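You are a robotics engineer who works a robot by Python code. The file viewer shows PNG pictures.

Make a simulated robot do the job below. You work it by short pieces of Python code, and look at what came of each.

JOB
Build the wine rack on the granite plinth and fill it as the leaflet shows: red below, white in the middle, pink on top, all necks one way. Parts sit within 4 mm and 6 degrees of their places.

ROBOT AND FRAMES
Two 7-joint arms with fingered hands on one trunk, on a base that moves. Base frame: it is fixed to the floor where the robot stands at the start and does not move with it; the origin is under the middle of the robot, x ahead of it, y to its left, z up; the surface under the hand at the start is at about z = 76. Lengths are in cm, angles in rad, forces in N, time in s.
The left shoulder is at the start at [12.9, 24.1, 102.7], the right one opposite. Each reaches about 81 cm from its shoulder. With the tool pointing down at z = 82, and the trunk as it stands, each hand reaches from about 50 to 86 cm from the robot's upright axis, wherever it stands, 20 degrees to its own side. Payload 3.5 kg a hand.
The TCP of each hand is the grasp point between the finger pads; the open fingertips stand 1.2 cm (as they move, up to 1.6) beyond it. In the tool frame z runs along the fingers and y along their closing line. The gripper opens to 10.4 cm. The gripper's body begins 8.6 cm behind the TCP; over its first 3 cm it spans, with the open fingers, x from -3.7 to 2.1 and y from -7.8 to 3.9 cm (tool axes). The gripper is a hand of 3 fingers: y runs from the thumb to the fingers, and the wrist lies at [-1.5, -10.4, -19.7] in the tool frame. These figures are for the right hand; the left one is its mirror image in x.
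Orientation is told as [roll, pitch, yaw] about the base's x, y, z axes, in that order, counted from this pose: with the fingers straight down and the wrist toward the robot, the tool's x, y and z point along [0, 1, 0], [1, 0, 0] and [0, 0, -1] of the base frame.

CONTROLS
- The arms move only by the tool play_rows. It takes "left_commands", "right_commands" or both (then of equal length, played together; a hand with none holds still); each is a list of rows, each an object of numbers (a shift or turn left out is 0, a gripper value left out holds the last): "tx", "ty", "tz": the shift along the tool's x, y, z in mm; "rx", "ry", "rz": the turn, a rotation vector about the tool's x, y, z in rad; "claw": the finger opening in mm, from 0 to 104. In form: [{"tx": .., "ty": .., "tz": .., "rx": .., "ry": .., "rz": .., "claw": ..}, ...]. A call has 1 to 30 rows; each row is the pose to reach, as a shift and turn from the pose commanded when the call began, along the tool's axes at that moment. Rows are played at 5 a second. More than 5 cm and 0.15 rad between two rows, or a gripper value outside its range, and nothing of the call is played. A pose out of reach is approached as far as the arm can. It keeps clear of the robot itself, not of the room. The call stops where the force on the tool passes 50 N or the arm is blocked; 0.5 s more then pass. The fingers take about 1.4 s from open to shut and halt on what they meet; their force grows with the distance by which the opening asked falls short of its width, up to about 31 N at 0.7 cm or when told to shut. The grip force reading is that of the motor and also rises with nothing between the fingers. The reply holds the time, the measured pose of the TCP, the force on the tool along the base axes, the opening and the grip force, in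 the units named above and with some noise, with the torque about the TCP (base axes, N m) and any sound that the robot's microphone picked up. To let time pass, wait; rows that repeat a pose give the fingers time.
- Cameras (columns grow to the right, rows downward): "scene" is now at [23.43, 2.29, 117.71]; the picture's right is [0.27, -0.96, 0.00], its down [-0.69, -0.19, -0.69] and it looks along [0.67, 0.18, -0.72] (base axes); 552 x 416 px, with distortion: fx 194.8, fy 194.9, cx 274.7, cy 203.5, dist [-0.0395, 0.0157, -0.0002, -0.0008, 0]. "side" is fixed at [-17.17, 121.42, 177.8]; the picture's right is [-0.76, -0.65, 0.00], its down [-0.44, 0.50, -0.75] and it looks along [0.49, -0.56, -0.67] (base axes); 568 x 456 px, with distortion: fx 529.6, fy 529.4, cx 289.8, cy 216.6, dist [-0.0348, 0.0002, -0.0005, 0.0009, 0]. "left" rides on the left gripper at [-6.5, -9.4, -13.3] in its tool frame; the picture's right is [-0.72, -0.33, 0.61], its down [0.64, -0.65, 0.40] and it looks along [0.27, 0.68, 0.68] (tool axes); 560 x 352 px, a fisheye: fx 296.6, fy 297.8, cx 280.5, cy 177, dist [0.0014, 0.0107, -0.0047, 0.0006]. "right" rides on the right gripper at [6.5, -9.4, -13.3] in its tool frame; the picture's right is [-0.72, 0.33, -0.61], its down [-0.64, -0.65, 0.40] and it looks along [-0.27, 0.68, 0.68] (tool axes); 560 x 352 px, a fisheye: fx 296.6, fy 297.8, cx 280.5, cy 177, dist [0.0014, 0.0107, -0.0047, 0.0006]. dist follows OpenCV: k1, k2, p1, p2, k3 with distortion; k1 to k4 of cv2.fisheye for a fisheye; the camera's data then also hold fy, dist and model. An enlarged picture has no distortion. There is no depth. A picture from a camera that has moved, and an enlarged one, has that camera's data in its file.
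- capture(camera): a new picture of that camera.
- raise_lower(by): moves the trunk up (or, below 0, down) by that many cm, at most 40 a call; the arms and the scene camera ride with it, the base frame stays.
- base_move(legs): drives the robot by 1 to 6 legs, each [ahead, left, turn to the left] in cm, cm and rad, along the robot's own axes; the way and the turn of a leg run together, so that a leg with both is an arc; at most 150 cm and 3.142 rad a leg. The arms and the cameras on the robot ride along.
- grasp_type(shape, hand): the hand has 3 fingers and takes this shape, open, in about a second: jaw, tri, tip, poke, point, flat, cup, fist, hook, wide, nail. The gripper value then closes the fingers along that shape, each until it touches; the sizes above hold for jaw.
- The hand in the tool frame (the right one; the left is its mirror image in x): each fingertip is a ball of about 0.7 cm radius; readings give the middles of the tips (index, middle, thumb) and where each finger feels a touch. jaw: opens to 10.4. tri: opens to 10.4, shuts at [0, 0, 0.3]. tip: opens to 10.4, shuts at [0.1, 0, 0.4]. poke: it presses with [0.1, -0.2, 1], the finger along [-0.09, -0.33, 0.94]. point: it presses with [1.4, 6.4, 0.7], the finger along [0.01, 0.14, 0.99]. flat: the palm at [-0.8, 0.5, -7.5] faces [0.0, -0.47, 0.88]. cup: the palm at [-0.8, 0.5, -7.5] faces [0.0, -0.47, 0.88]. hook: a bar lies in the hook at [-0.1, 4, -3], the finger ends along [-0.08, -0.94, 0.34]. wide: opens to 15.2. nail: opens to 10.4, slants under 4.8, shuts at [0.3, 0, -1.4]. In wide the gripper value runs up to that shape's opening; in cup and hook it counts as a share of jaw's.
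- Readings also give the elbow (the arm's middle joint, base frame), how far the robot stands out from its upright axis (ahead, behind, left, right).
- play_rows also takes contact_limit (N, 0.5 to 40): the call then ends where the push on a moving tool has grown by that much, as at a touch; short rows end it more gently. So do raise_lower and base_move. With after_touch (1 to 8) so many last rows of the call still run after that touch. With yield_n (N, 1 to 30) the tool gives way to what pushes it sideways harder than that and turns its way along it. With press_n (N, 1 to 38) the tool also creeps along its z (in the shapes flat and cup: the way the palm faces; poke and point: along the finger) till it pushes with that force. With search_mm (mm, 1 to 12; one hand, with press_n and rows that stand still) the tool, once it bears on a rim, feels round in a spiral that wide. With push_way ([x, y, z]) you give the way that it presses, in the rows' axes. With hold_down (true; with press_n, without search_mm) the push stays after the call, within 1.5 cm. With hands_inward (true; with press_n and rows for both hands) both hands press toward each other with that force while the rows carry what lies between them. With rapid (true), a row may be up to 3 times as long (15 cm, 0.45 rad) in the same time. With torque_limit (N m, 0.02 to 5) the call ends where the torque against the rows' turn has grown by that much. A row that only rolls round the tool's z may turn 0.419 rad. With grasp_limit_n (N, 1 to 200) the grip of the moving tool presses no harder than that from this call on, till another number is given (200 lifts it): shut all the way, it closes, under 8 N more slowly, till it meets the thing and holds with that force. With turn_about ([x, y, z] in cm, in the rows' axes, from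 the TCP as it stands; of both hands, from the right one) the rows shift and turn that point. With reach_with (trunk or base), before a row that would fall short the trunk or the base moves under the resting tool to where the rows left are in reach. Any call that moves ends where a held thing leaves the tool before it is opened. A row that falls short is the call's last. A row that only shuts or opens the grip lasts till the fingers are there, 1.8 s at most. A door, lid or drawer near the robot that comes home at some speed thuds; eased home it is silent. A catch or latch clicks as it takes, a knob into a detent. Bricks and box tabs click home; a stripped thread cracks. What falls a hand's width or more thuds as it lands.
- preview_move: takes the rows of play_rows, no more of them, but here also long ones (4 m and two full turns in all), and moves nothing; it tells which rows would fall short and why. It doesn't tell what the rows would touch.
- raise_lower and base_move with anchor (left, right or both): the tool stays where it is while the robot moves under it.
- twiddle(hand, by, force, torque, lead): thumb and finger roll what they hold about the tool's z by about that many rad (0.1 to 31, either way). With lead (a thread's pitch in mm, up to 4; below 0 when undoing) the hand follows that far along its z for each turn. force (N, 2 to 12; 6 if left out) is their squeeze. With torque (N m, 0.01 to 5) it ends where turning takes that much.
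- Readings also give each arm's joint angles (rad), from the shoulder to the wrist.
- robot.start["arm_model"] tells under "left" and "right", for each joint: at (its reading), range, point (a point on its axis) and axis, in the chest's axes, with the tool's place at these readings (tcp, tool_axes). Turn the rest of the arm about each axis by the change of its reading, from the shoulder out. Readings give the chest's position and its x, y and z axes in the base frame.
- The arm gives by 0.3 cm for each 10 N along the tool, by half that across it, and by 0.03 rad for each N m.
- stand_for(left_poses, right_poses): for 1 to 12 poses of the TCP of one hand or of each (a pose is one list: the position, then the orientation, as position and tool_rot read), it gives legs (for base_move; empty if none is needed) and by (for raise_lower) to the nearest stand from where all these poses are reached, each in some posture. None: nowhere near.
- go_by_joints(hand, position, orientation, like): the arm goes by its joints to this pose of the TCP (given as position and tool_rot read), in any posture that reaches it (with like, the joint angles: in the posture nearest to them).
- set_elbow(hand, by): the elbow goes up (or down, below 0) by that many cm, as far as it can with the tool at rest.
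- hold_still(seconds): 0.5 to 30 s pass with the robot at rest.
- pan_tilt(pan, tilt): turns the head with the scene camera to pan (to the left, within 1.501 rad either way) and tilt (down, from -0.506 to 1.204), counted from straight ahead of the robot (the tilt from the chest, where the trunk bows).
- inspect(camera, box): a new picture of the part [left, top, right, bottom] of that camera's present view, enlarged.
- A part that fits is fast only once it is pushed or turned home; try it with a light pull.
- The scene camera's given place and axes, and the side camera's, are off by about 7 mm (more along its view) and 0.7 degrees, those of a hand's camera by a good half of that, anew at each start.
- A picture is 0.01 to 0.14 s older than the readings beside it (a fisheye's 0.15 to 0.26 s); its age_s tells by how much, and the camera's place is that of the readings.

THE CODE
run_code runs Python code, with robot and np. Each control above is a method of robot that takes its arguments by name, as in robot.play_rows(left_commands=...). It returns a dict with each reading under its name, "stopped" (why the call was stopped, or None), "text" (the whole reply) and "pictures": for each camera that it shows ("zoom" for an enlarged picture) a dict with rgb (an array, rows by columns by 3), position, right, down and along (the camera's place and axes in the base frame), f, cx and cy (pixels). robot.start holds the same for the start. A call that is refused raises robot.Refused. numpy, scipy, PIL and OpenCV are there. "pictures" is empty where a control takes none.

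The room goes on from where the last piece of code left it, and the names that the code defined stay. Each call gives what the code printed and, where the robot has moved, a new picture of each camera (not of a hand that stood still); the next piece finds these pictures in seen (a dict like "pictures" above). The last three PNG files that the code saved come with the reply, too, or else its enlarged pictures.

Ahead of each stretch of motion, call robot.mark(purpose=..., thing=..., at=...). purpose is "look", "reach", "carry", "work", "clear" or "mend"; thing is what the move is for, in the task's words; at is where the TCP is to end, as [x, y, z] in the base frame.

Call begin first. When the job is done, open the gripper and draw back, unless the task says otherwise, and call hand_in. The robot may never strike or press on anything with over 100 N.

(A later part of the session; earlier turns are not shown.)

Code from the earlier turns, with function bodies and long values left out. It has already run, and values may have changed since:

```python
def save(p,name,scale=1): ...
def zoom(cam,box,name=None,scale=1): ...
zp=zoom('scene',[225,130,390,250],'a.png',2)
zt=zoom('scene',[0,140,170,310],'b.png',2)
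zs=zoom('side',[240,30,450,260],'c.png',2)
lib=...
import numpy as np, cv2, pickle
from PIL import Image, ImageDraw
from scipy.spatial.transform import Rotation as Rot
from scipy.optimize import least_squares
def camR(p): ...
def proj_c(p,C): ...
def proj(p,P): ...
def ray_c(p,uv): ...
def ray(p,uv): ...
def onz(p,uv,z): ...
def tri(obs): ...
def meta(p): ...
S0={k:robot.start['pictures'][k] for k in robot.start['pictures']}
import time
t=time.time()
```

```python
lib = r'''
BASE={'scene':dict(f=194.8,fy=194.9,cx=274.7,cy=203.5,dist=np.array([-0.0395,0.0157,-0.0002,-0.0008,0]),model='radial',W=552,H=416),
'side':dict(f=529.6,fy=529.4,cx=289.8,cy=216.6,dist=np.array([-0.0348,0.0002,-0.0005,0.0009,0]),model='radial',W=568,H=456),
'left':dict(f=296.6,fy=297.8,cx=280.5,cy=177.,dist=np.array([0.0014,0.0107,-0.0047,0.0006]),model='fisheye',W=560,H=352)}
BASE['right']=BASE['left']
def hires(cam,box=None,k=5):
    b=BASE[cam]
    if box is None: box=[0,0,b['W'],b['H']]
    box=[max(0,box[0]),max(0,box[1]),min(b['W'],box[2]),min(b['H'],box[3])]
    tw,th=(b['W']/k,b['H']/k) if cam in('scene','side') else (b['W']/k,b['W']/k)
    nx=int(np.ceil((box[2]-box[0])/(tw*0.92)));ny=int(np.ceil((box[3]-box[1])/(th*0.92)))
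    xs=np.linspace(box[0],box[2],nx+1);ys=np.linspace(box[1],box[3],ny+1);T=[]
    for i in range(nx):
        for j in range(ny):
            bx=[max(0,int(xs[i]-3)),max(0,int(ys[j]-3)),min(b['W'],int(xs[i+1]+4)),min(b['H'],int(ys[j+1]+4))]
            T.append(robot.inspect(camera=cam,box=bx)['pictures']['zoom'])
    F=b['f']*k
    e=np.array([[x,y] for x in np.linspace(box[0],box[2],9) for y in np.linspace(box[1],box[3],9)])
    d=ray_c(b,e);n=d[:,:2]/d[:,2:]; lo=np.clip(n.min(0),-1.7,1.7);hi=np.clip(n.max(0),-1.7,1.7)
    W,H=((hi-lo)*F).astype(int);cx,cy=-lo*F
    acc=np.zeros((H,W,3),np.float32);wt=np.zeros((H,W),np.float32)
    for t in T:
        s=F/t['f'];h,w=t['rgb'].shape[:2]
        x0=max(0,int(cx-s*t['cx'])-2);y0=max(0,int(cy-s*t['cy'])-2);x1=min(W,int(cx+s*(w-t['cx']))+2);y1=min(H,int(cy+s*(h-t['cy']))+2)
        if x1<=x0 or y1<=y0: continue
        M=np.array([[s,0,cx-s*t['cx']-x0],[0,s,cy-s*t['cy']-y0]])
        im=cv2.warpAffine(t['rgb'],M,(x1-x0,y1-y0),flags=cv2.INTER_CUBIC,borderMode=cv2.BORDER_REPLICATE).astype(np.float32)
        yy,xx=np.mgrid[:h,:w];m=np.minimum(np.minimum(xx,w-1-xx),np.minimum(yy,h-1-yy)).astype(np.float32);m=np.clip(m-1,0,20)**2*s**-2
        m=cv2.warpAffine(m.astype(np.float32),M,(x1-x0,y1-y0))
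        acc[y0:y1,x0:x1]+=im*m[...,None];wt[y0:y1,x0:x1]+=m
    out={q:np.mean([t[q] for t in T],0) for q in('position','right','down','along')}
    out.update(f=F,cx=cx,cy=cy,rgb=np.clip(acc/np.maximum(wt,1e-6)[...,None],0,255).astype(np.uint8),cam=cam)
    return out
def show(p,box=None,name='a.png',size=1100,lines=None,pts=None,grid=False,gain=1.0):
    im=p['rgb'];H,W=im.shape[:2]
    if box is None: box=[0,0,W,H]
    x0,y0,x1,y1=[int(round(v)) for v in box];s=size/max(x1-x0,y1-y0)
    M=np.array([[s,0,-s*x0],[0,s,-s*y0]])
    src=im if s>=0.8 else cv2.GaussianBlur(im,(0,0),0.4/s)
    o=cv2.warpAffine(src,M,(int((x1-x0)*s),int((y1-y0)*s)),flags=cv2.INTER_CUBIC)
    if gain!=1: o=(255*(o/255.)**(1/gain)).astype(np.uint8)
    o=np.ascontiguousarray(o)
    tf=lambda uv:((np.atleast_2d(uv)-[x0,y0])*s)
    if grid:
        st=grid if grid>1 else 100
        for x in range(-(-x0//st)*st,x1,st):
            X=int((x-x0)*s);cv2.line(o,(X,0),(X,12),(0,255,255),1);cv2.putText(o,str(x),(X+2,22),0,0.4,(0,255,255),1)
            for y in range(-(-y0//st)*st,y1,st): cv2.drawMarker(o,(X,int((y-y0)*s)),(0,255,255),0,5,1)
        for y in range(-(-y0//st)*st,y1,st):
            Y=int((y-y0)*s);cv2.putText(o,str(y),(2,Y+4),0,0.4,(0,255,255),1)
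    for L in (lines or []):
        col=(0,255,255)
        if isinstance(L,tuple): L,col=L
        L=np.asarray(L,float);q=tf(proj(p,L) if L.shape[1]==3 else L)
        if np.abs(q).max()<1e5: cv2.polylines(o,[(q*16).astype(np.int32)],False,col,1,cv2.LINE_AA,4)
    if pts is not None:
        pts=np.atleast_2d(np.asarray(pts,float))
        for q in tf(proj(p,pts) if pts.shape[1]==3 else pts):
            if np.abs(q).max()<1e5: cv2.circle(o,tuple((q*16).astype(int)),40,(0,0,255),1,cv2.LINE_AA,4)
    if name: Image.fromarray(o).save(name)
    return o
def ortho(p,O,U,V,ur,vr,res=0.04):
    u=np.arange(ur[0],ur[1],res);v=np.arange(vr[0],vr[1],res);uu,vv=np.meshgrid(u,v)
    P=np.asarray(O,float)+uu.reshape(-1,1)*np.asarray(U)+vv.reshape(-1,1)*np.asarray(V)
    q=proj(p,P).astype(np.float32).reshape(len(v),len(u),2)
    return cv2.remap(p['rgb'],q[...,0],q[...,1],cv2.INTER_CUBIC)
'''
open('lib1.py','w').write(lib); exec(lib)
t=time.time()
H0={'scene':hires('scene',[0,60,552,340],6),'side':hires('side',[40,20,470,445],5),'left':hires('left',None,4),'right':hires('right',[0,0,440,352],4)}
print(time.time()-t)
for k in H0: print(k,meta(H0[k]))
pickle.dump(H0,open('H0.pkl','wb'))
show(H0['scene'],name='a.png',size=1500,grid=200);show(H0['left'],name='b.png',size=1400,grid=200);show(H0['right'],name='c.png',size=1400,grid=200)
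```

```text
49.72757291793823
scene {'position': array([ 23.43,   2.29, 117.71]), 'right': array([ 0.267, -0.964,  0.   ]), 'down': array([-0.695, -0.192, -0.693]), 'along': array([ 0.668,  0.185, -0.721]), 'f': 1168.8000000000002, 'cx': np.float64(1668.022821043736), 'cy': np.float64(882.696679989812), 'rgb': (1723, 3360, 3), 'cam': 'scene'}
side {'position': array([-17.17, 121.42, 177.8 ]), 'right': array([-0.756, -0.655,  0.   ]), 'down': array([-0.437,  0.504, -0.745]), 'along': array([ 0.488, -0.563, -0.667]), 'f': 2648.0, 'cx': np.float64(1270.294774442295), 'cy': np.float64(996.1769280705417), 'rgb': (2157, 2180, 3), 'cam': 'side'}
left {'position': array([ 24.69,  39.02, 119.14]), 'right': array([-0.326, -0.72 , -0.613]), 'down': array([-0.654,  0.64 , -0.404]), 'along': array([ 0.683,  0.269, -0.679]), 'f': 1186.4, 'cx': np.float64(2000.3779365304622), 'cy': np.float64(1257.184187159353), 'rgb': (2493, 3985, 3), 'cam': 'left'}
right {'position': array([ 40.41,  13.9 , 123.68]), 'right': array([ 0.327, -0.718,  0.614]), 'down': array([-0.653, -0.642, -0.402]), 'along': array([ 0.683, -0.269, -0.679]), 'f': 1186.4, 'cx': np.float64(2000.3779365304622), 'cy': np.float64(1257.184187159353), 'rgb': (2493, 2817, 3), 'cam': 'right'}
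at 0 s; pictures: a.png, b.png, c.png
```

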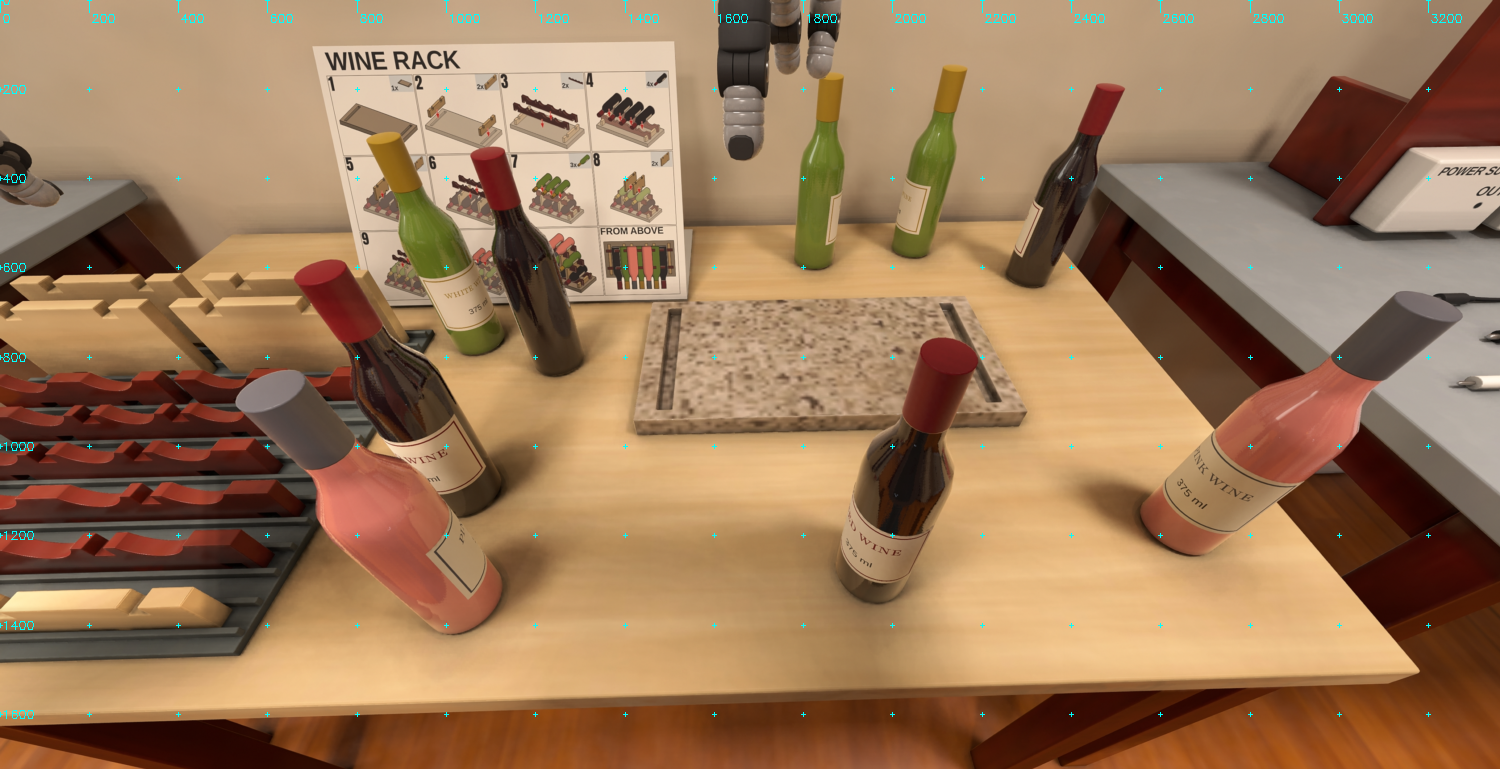

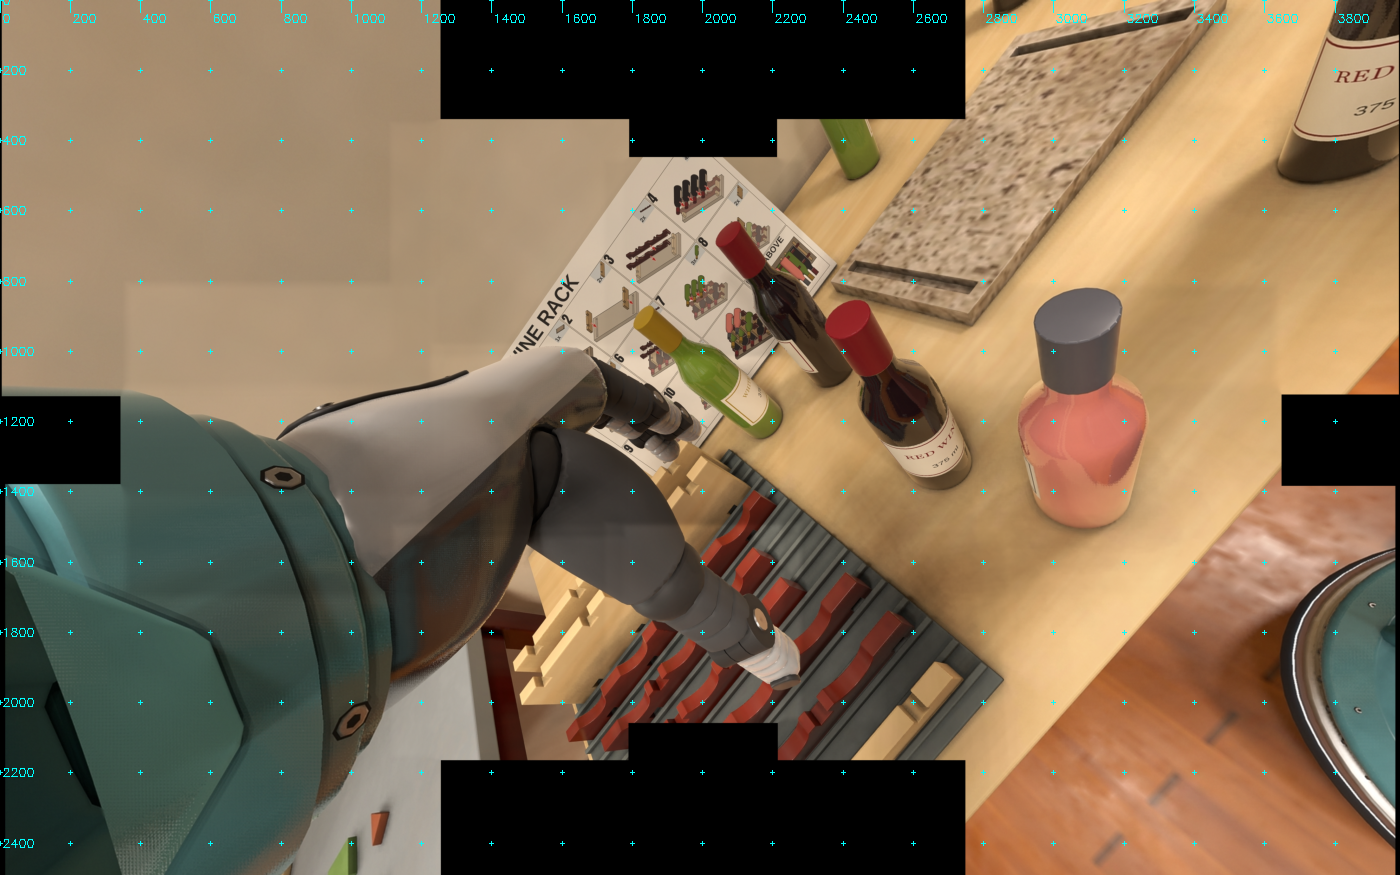

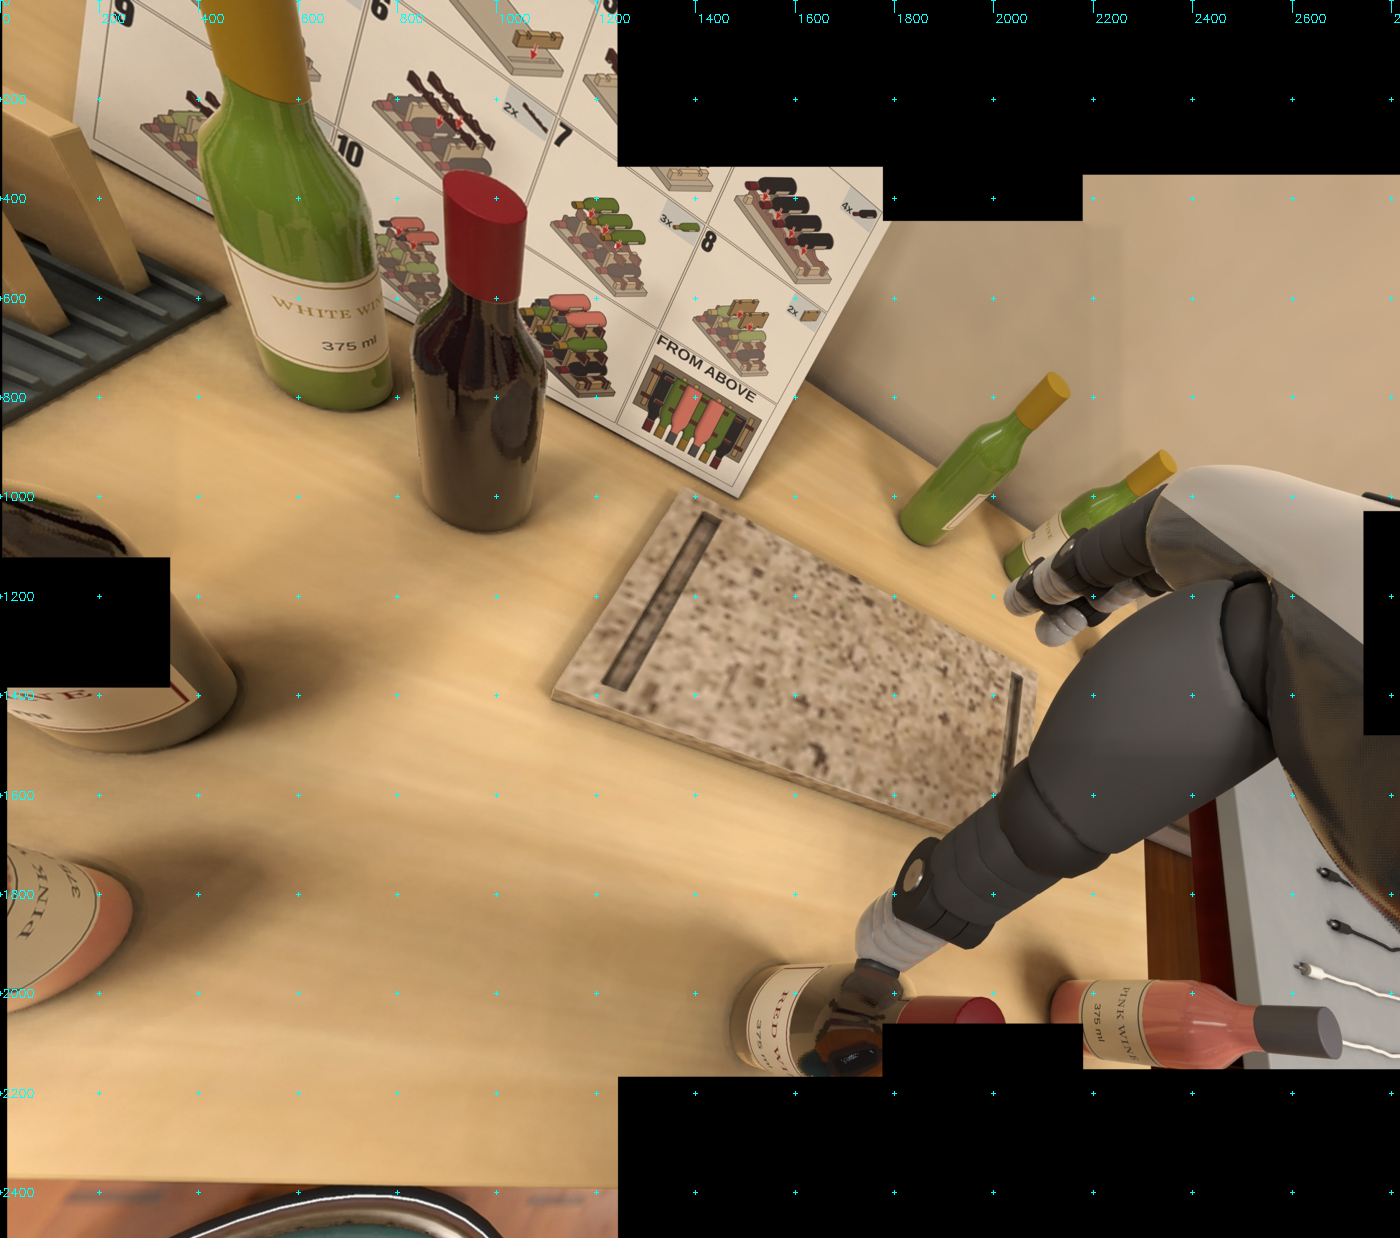

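```python
show(H0['side'],name='a.png',size=1500,grid=200)
show(H0['side'],[480,930,1680,2050],name='b.png',size=1500,grid=100,gain=1.3)
show(H0['scene'],[0,560,1000,1520],name='c.png',size=1500,grid=100,gain=1.3)
```

```text
at 0 s; pictures: a.png, b.png, c.png
```

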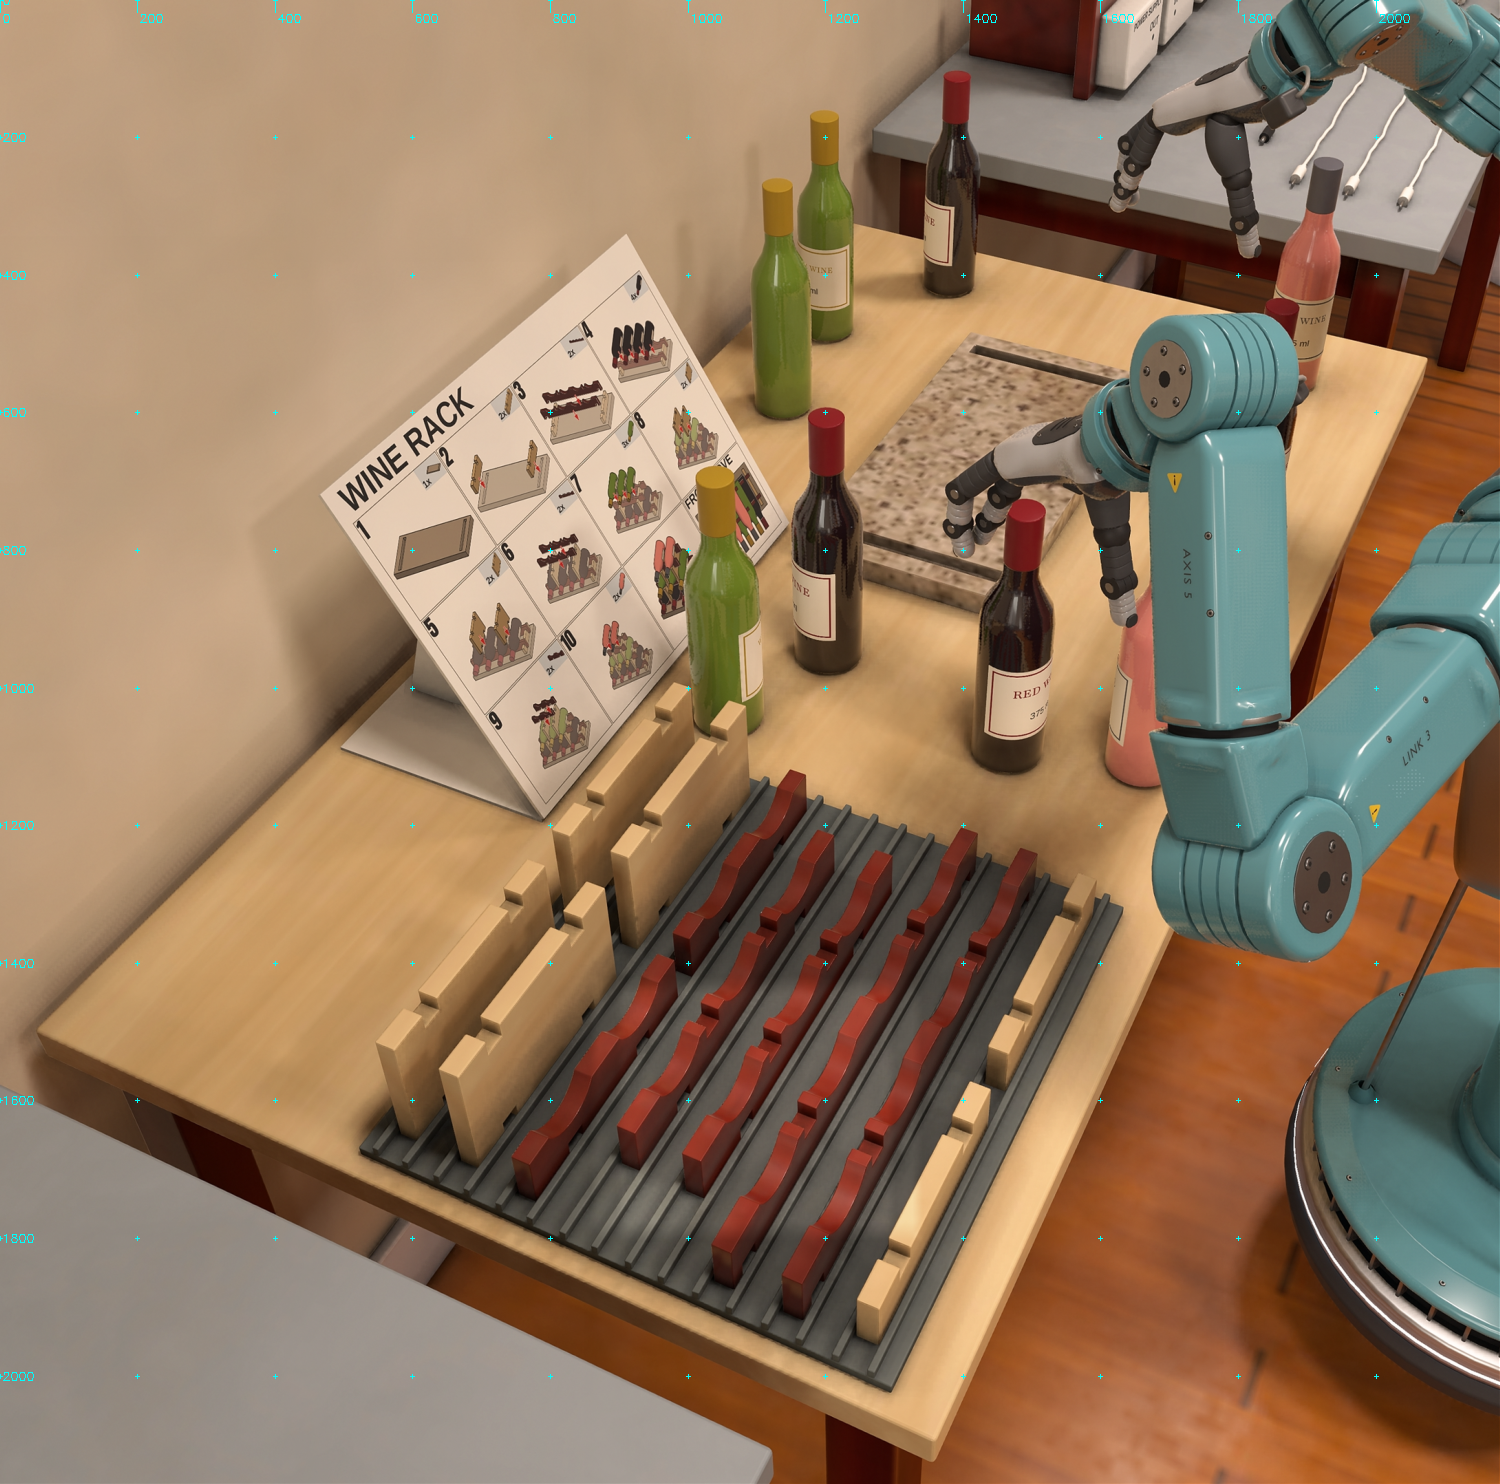

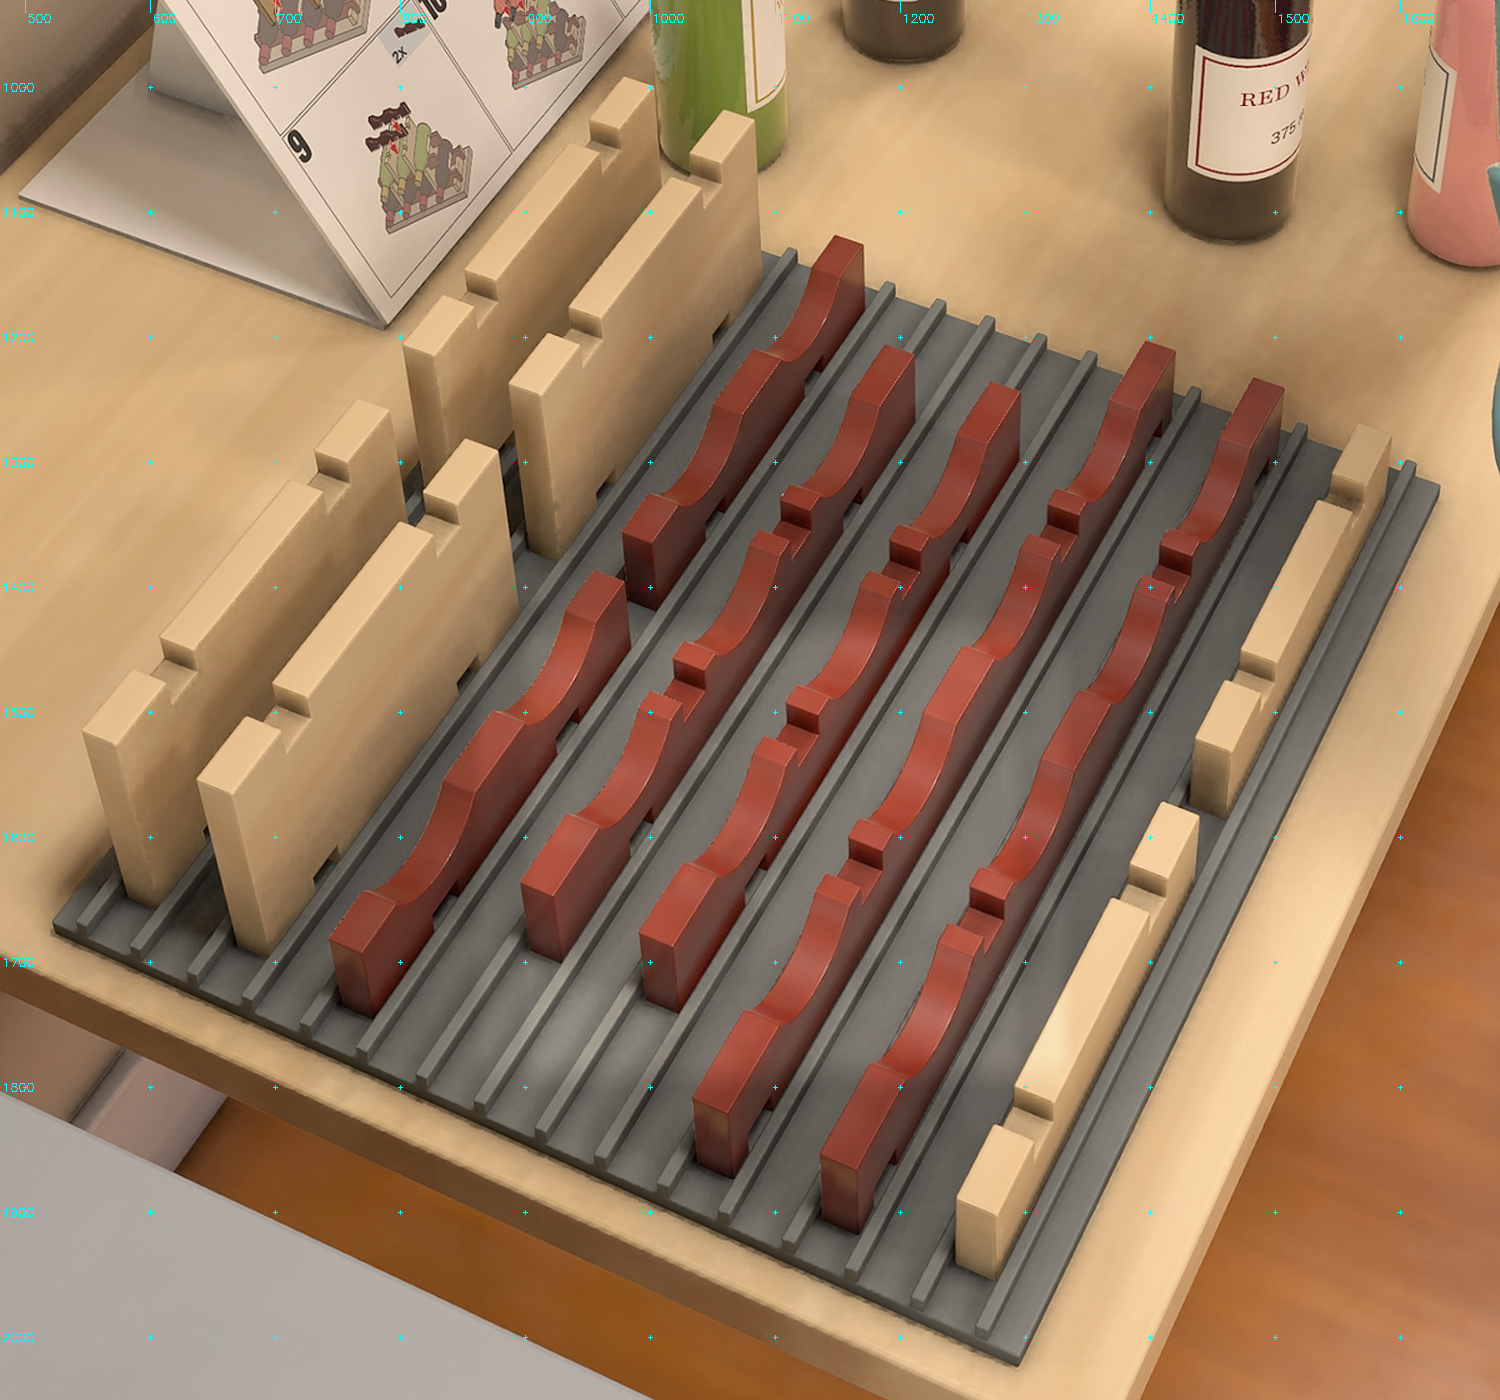

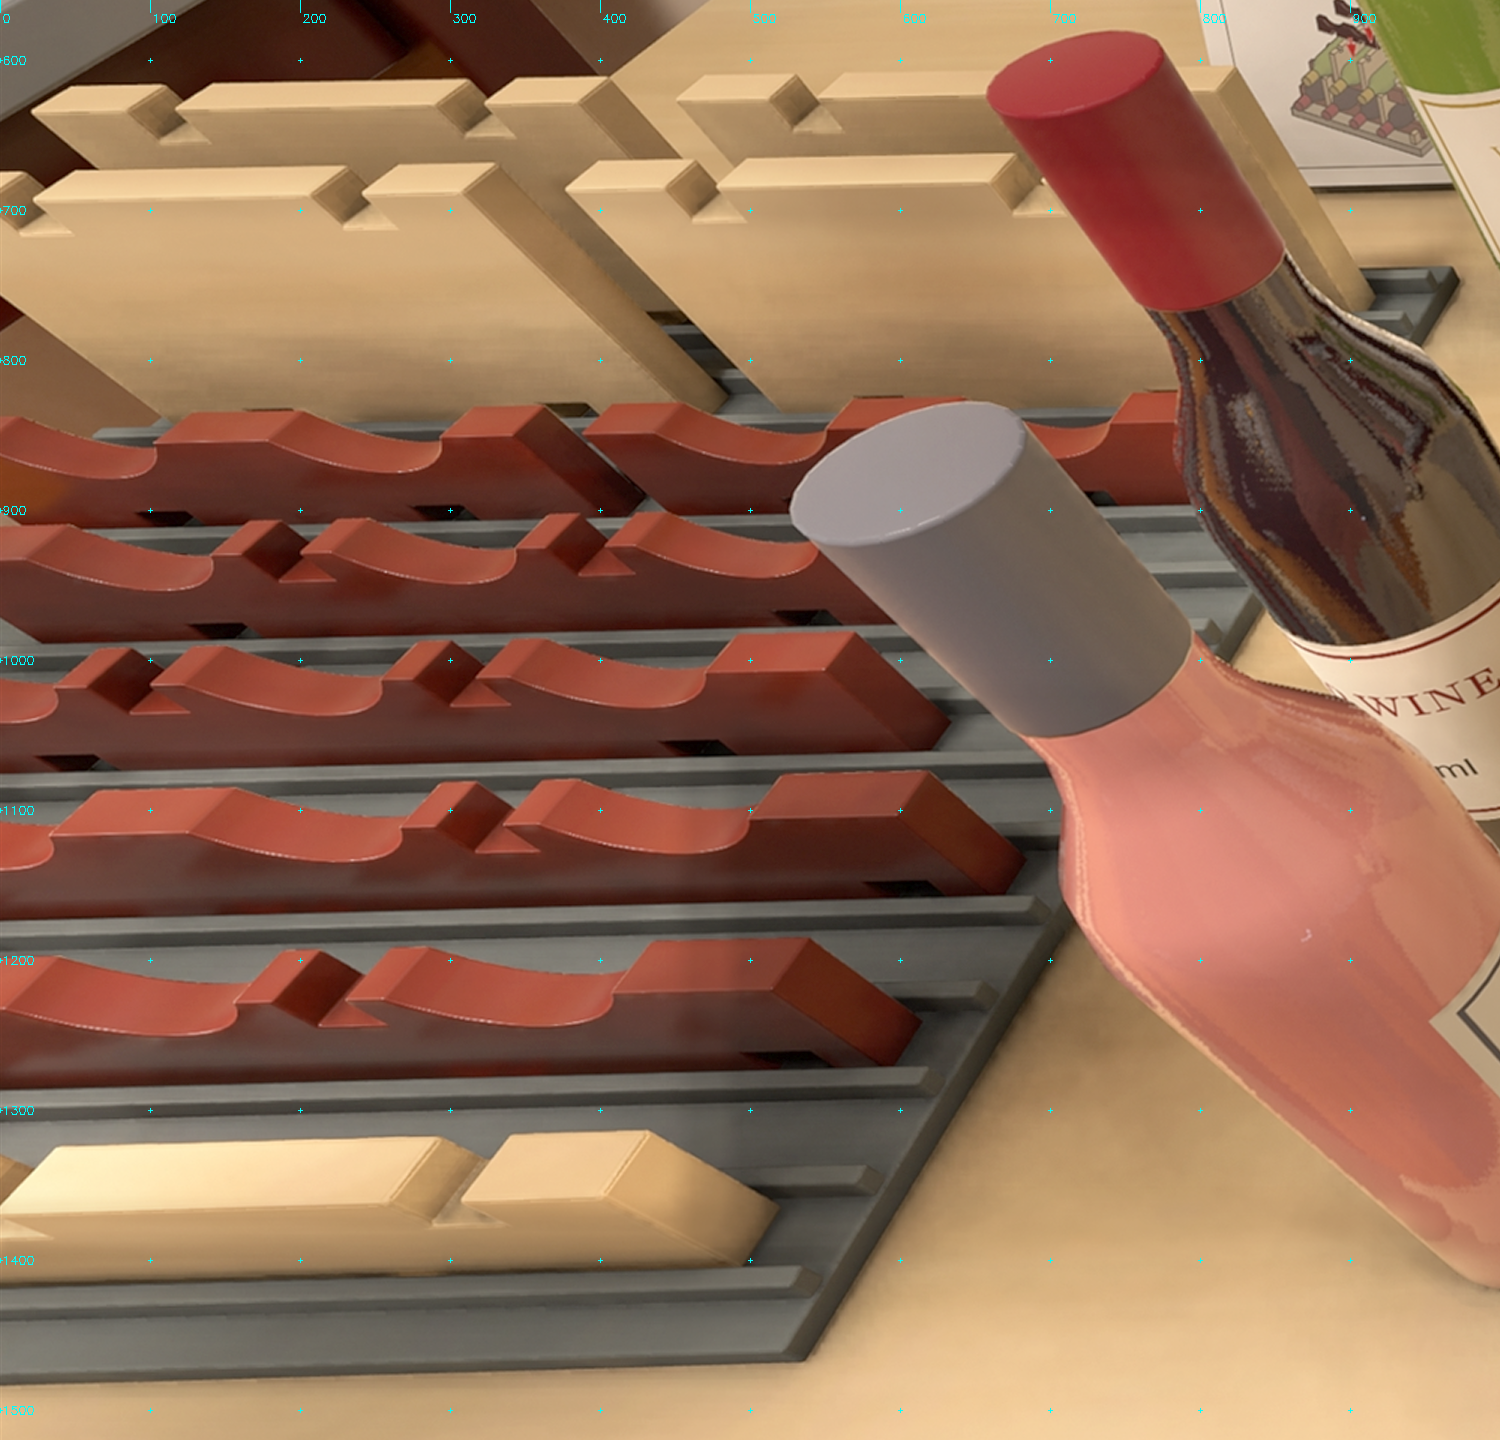

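```python
sc=lambda x,y:('scene',np.array([x,y])*2.24)
scc=lambda x,y:('scene',np.array([x,y])/1.5+[0,560])
sd=lambda x,y:('side',np.array([x,y])*2180/1500)
sdc=lambda x,y:('side',np.array([x,y])/1.25+[480,930])
lf=lambda x,y:('left',np.array([x,y])*3985/1400)
rt=lambda x,y:('right',np.array([x,y])*2817/1400)
OB=dict(PFL=[sc(634,421),lf(972,310),rt(552,690)],PBL=[sc(652,302),lf(833,283),rt(680,488)],PBR=[sc(965,296),sd(973,334)],
W1=[sc(384,139),sd(714,478),lf(645,313)],R1=[sc(488,155),sd(826,417),lf(729,233),rt(485,199)],R2=[scc(1075,74),sd(1026,509),lf(848,318)],
P1=[scc(907,474),lf(1078,314)],R3=[sc(949,354),sd(1282,305)],P2=[sc(1427,306),sd(1328,164),rt(1329,1033)],W2=[sc(832,77),sd(778,186),rt(1058,386)],
W3=[sc(954,69),sd(824,117),rt(1167,463)],R4=[sc(1110,88),sd(957,77)],LTL=[sc(313,47),sd(321,494)],LTR=[sc(674,42),sd(626,234)],LBR=[sc(687,298),rt(739,496),lf(835,266)],
TFR=[sc(1419,671),sd(1427,357)],YFR=[scc(788,1352),sdc(1440,485)],YBR=[scc(1452,267),rt(222,296),lf(730,450)],
F1RF=[scc(603,1198),sdc(1391,435),lf(962,678)],F1RB=[scc(648,1131),sdc(1358,425),lf(945,661)],
L1RF=[scc(771,989),sdc(1283,388),lf(908,626)],L1RB=[scc(809,938),sdc(1254,379),lf(890,612)],L2RF=[scc(898,813),sdc(1175,350),lf(866,584)],L2RB=[scc(928,771),sdc(1147,341),lf(849,573)],
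M1RF=[scc(824,670),sdc(1020,391)],M1RB=[scc(854,632),sdc(991,382)],B2RF=[scc(465,193),sdc(498,451)],B2RB=[scc(497,163),sdc(466,439)],
B4RF=[scc(581,102),sdc(389,409)],B4LF=[scc(32,112),sdc(117,744)],B4LB=[scc(72,86),sdc(83,731)],B1LF=[scc(566,189),sdc(542,393)],B3LF=[scc(677,100),sdc(436,355)])
lib=r'''
CAL={k:np.zeros(6) for k in('scene','side','left','right')}
def corr(p,c=None,cam=None):
    if c is None: c=CAL[cam or p['cam']]
    R=camR(p);q=dict(p);q['position']=np.asarray(p['position'])+R@c[:3];R2=R@Rot.from_rotvec(c[3:6]).as_matrix()
    q['right'],q['down'],q['along']=R2.T;return q
R0=np.array([[0,1,0],[1,0,0],[0,0,-1.]]).T
def toolR(rpy): return Rot.from_euler('xyz',rpy).as_matrix()@R0
def toRPY(R): return Rot.from_matrix(R@R0.T).as_euler('xyz')
def Rz(a): return Rot.from_euler('z',a).as_matrix()
def Rx(a): return Rot.from_euler('x',a).as_matrix()
def Ry(a): return Rot.from_euler('y',a).as_matrix()
'''
open('lib2.py','w').write(lib); exec(lib)
cams=['scene','side','left','right'];names=list(OB)
X0=np.array([tri([(H0[c],uv) for c,uv in OB[n]])[0] for n in names])
sig={'scene':(0.45,0.007),'side':(0.45,0.007),'left':(0.25,0.004),'right':(0.25,0.004)}
def res(x):
    C={c:corr(H0[c],x[6*i:6*i+6]) for i,c in enumerate(cams)};X=x[24:].reshape(-1,3);r=[]
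    for n,P in zip(names,X):
        for c,uv in OB[n]: r+=list((proj(C[c],P)[0]-uv)/1.5)
    for i,c in enumerate(cams): r+=list(x[6*i:6*i+3]/sig[c][0])+list(x[6*i+3:6*i+6]/sig[c][1])
    cz=[X[names.index(n),2] for n in('W1','W2','W3','R1','R2','R3','R4','P1','P2')]
    r+=list((np.array(cz)-np.mean(cz))/0.1)
    return np.array(r)
s=least_squares(res,np.r_[np.zeros(24),X0.ravel()],loss='soft_l1')
print(s.x[:24].reshape(4,6));X=s.x[24:].reshape(-1,3)
for i,c in enumerate(cams): CAL[c]=s.x[6*i:6*i+6].copy()
PT=dict(zip(names,X))
for n,P in PT.items(): print(n,P,(Rz(-0.28)@P),[np.round(proj(corr(H0[c]),P)[0]-uv,1).tolist() for c,uv in OB[n]])
```

```text
[[ 0.231 -0.325  0.33   0.002  0.005  0.012]
 [-0.199  0.028  0.106 -0.001  0.002 -0.012]
 [-0.174  0.073 -0.359  0.008 -0.005  0.002]
 [-0.058  0.188  0.119  0.008 -0.01  -0.001]]
PFL [54.137 21.797 78.602] [58.052  5.987 78.602] [[-1.1, -1.8], [0.2, 1.0], [0.9, 0.9]]
PBL [72.878 27.436 78.428] [77.622  6.227 78.428] [[-1.4, 4.2], [-1.8, -1.2], [0.4, 0.5]]
PBR [ 84.006 -10.612  78.595] [ 77.802 -33.414  78.595] [[-0.4, 1.3], [-0.3, -3.1]]
W1 [63.415 46.42  99.943] [73.774 27.088 99.943] [[1.1, -0.7], [1.1, -1.0], [-0.3, 11.3]]
R1 [62.655 35.234 99.941] [69.952 16.547 99.941] [[0.2, -2.4], [-0.6, 1.5], [0.8, -0.1], [-0.2, 0.1]]
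R2 [44.052 34.652 99.938] [51.913 21.128 99.938] [[-0.5, -0.1], [-4.8, 4.5], [0.6, -0.9]]
P1 [35.066 28.855 99.849] [41.674 18.041 99.849] [[-0.1, -0.4], [0.1, 0.0]]
R3 [ 45.692  -2.677 100.065] [ 43.173 -15.2   100.065] [[0.2, 0.3], [-0.9, 0.7]]
P2 [ 56.601 -28.482  99.976] [ 46.525 -43.015  99.976] [[0.0, 0.4], [-0.4, -1.2], [-0.3, 0.0]]
W2 [91.782  9.893 99.928] [ 90.942 -15.856  99.928] [[-0.9, -0.3], [-0.3, -0.4], [0.2, 0.9]]
W3 [98.409 -3.718 99.909] [ 93.549 -30.769  99.909] [[0.9, -0.0], [0.8, 0.5], [-0.3, -1.8]]
R4 [ 94.816 -19.821  99.939] [ 85.646 -45.252  99.939] [[-0.0, 0.0], [0.0, -0.1]]
LTL [ 79.721  68.664 102.427] [ 95.592  43.959 102.427] [[0.2, -0.5], [0.1, 0.5]]
LTR [ 91.664  28.699 102.419] [ 96.025   2.25  102.419] [[0.2, -0.4], [0.0, 0.5]]
LBR [78.114 24.659 76.104] [81.887  2.112 76.104] [[1.2, 1.2], [-1.1, -0.2], [-0.8, -1.1]]
TFR [ 47.792 -41.83   76.336] [ 34.371 -53.409  76.336] [[0.0, -0.1], [0.3, 0.2]]
YFR [26.915 42.264 76.801] [37.547 33.18  76.801] [[0.0, -0.5], [0.7, 0.4]]
YBR [63.055 52.793 76.894] [75.189 33.311 76.894] [[0.4, 0.1], [0.1, -0.9], [1.6, 0.3]]
F1RF [28.046 44.662 81.022] [39.296 35.172 81.022] [[1.0, -0.7], [1.3, -0.7], [-0.4, 1.7]]
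F1RB [29.375 44.954 81.141] [40.654 35.086 81.141] [[1.5, 0.2], [2.5, -4.5], [-1.5, 2.2]]
L1RF [32.658 45.62  81.027] [43.994 34.818 81.027] [[-0.7, 1.1], [1.0, 1.2], [-0.7, -4.6]]
L1RB [34.007 46.096 80.986] [45.422 34.903 80.986] [[-0.6, -1.6], [-3.2, 0.9], [6.1, -0.2]]
L2RF [37.069 46.741 81.046] [48.542 34.677 81.046] [[-0.1, 5.0], [4.0, 0.5], [-6.9, -1.9]]
L2RB [38.454 47.285 81.068] [50.024 34.817 81.068] [[-0.2, -0.7], [-1.8, -0.2], [1.4, 0.3]]
M1RF [40.358 52.725 81.069] [53.357 39.518 81.069] [[0.1, -0.6], [0.5, 0.5]]
M1RB [41.584 53.106 81.053] [54.64  39.546 81.053] [[0.0, -0.0], [0.0, 0.0]]
B2RF [49.445 71.636 86.553] [67.316 55.182 86.553] [[-0.0, 0.1], [-0.1, -0.1]]
B2RB [50.736 72.05  86.627] [68.671 55.223 86.627] [[-0.2, 0.8], [-0.4, -0.6]]
B4RF [53.963 72.939 86.589] [72.019 55.185 86.589] [[-0.0, 0.2], [-0.1, -0.1]]
B4LF [49.169 89.1   86.638] [71.878 72.042 86.638] [[-0.1, 0.3], [-0.2, -0.2]]
B4LB [50.482 89.522 86.644] [73.256 72.085 86.644] [[-0.2, 1.1], [-0.5, -0.7]]
B1LF [50.262 68.663 86.671] [67.28  52.098 86.671] [[0.0, -0.1], [0.1, 0.1]]
B3LF [54.731 69.956 86.633] [71.932 52.106 86.633] [[-0.2, 0.7], [-0.3, -0.6]]
at 0 s; pictures: none, as the robot has not moved
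```

```python
TY=0.28;RT=Rz(TY)
def W(u,v=None,z=None):
    a=np.asarray(u,float) if v is None else np.array([u,v,z],float)
    return a@RT.T
def Tt(P): return np.asarray(P,float)@RT
def gridimg(im,ur,vr,res,step=1,flipu=False,flipv=False,lab=2):
    im=np.ascontiguousarray(im[::-1 if flipv else 1,::-1 if flipu else 1]).copy();H,Wd=im.shape[:2]
    fx=lambda u:(Wd-1-(u-ur[0])/res) if flipu else (u-ur[0])/res
    fy=lambda v:(H-1-(v-vr[0])/res) if flipv else (v-vr[0])/res
    for u in np.arange(np.ceil(ur[0]),ur[1],step):
        for v in np.arange(np.ceil(vr[0]),vr[1],step): cv2.circle(im,(int(round(fx(u))),int(round(fy(v)))),1,(0,255,255),-1)
        if u%lab==0: cv2.putText(im,'%d'%u,(int(fx(u))-7,10),0,0.4,(255,255,255),1)
    for v in np.arange(np.ceil(vr[0]),vr[1],step):
        if v%lab==0: cv2.putText(im,'%d'%v,(0,int(fy(v))+4),0,0.4,(255,255,255),1)
    return im
def gam(im,g): return (255*(im/255.)**(1/g)).astype(np.uint8)
ims=[]
for u,zr in((39.3,(76,82.5)),(44.0,(76,82.5)),(48.55,(76,82.5)),(53.3,(76,82.5)),(57.95,(76,82.5)),(62.6,(76,82.5)),(67.3,(76,88))):
    im=ortho(corr(H0['scene']),W(u,0,0),W(0,1,0),[0,0,1],(32,74),zr,0.03)
    ims.append(gridimg(gam(im,1.5),(32,74),zr,0.03,flipu=True,flipv=True))
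Image.fromarray(np.vstack(ims)).save('a.png')
im=ortho(corr(H0['side']),[0,0,81.05],W(0,1,0),W(1,0,0),(31,76),(36,68),0.03)
Image.fromarray(gridimg(gam(im,1.3),(31,76),(36,68),0.03,flipu=True,flipv=True)).save('b.png')
im=ortho(corr(H0['scene']),[0,0,78.55],W(0,1,0),W(1,0,0),(-36,9),(55,80),0.03)
Image.fromarray(gridimg(im,(-36,9),(55,80),0.03,flipu=True,flipv=True)).save('c.png')
```

```text
at 0 s; pictures: a.png, b.png, c.png
```

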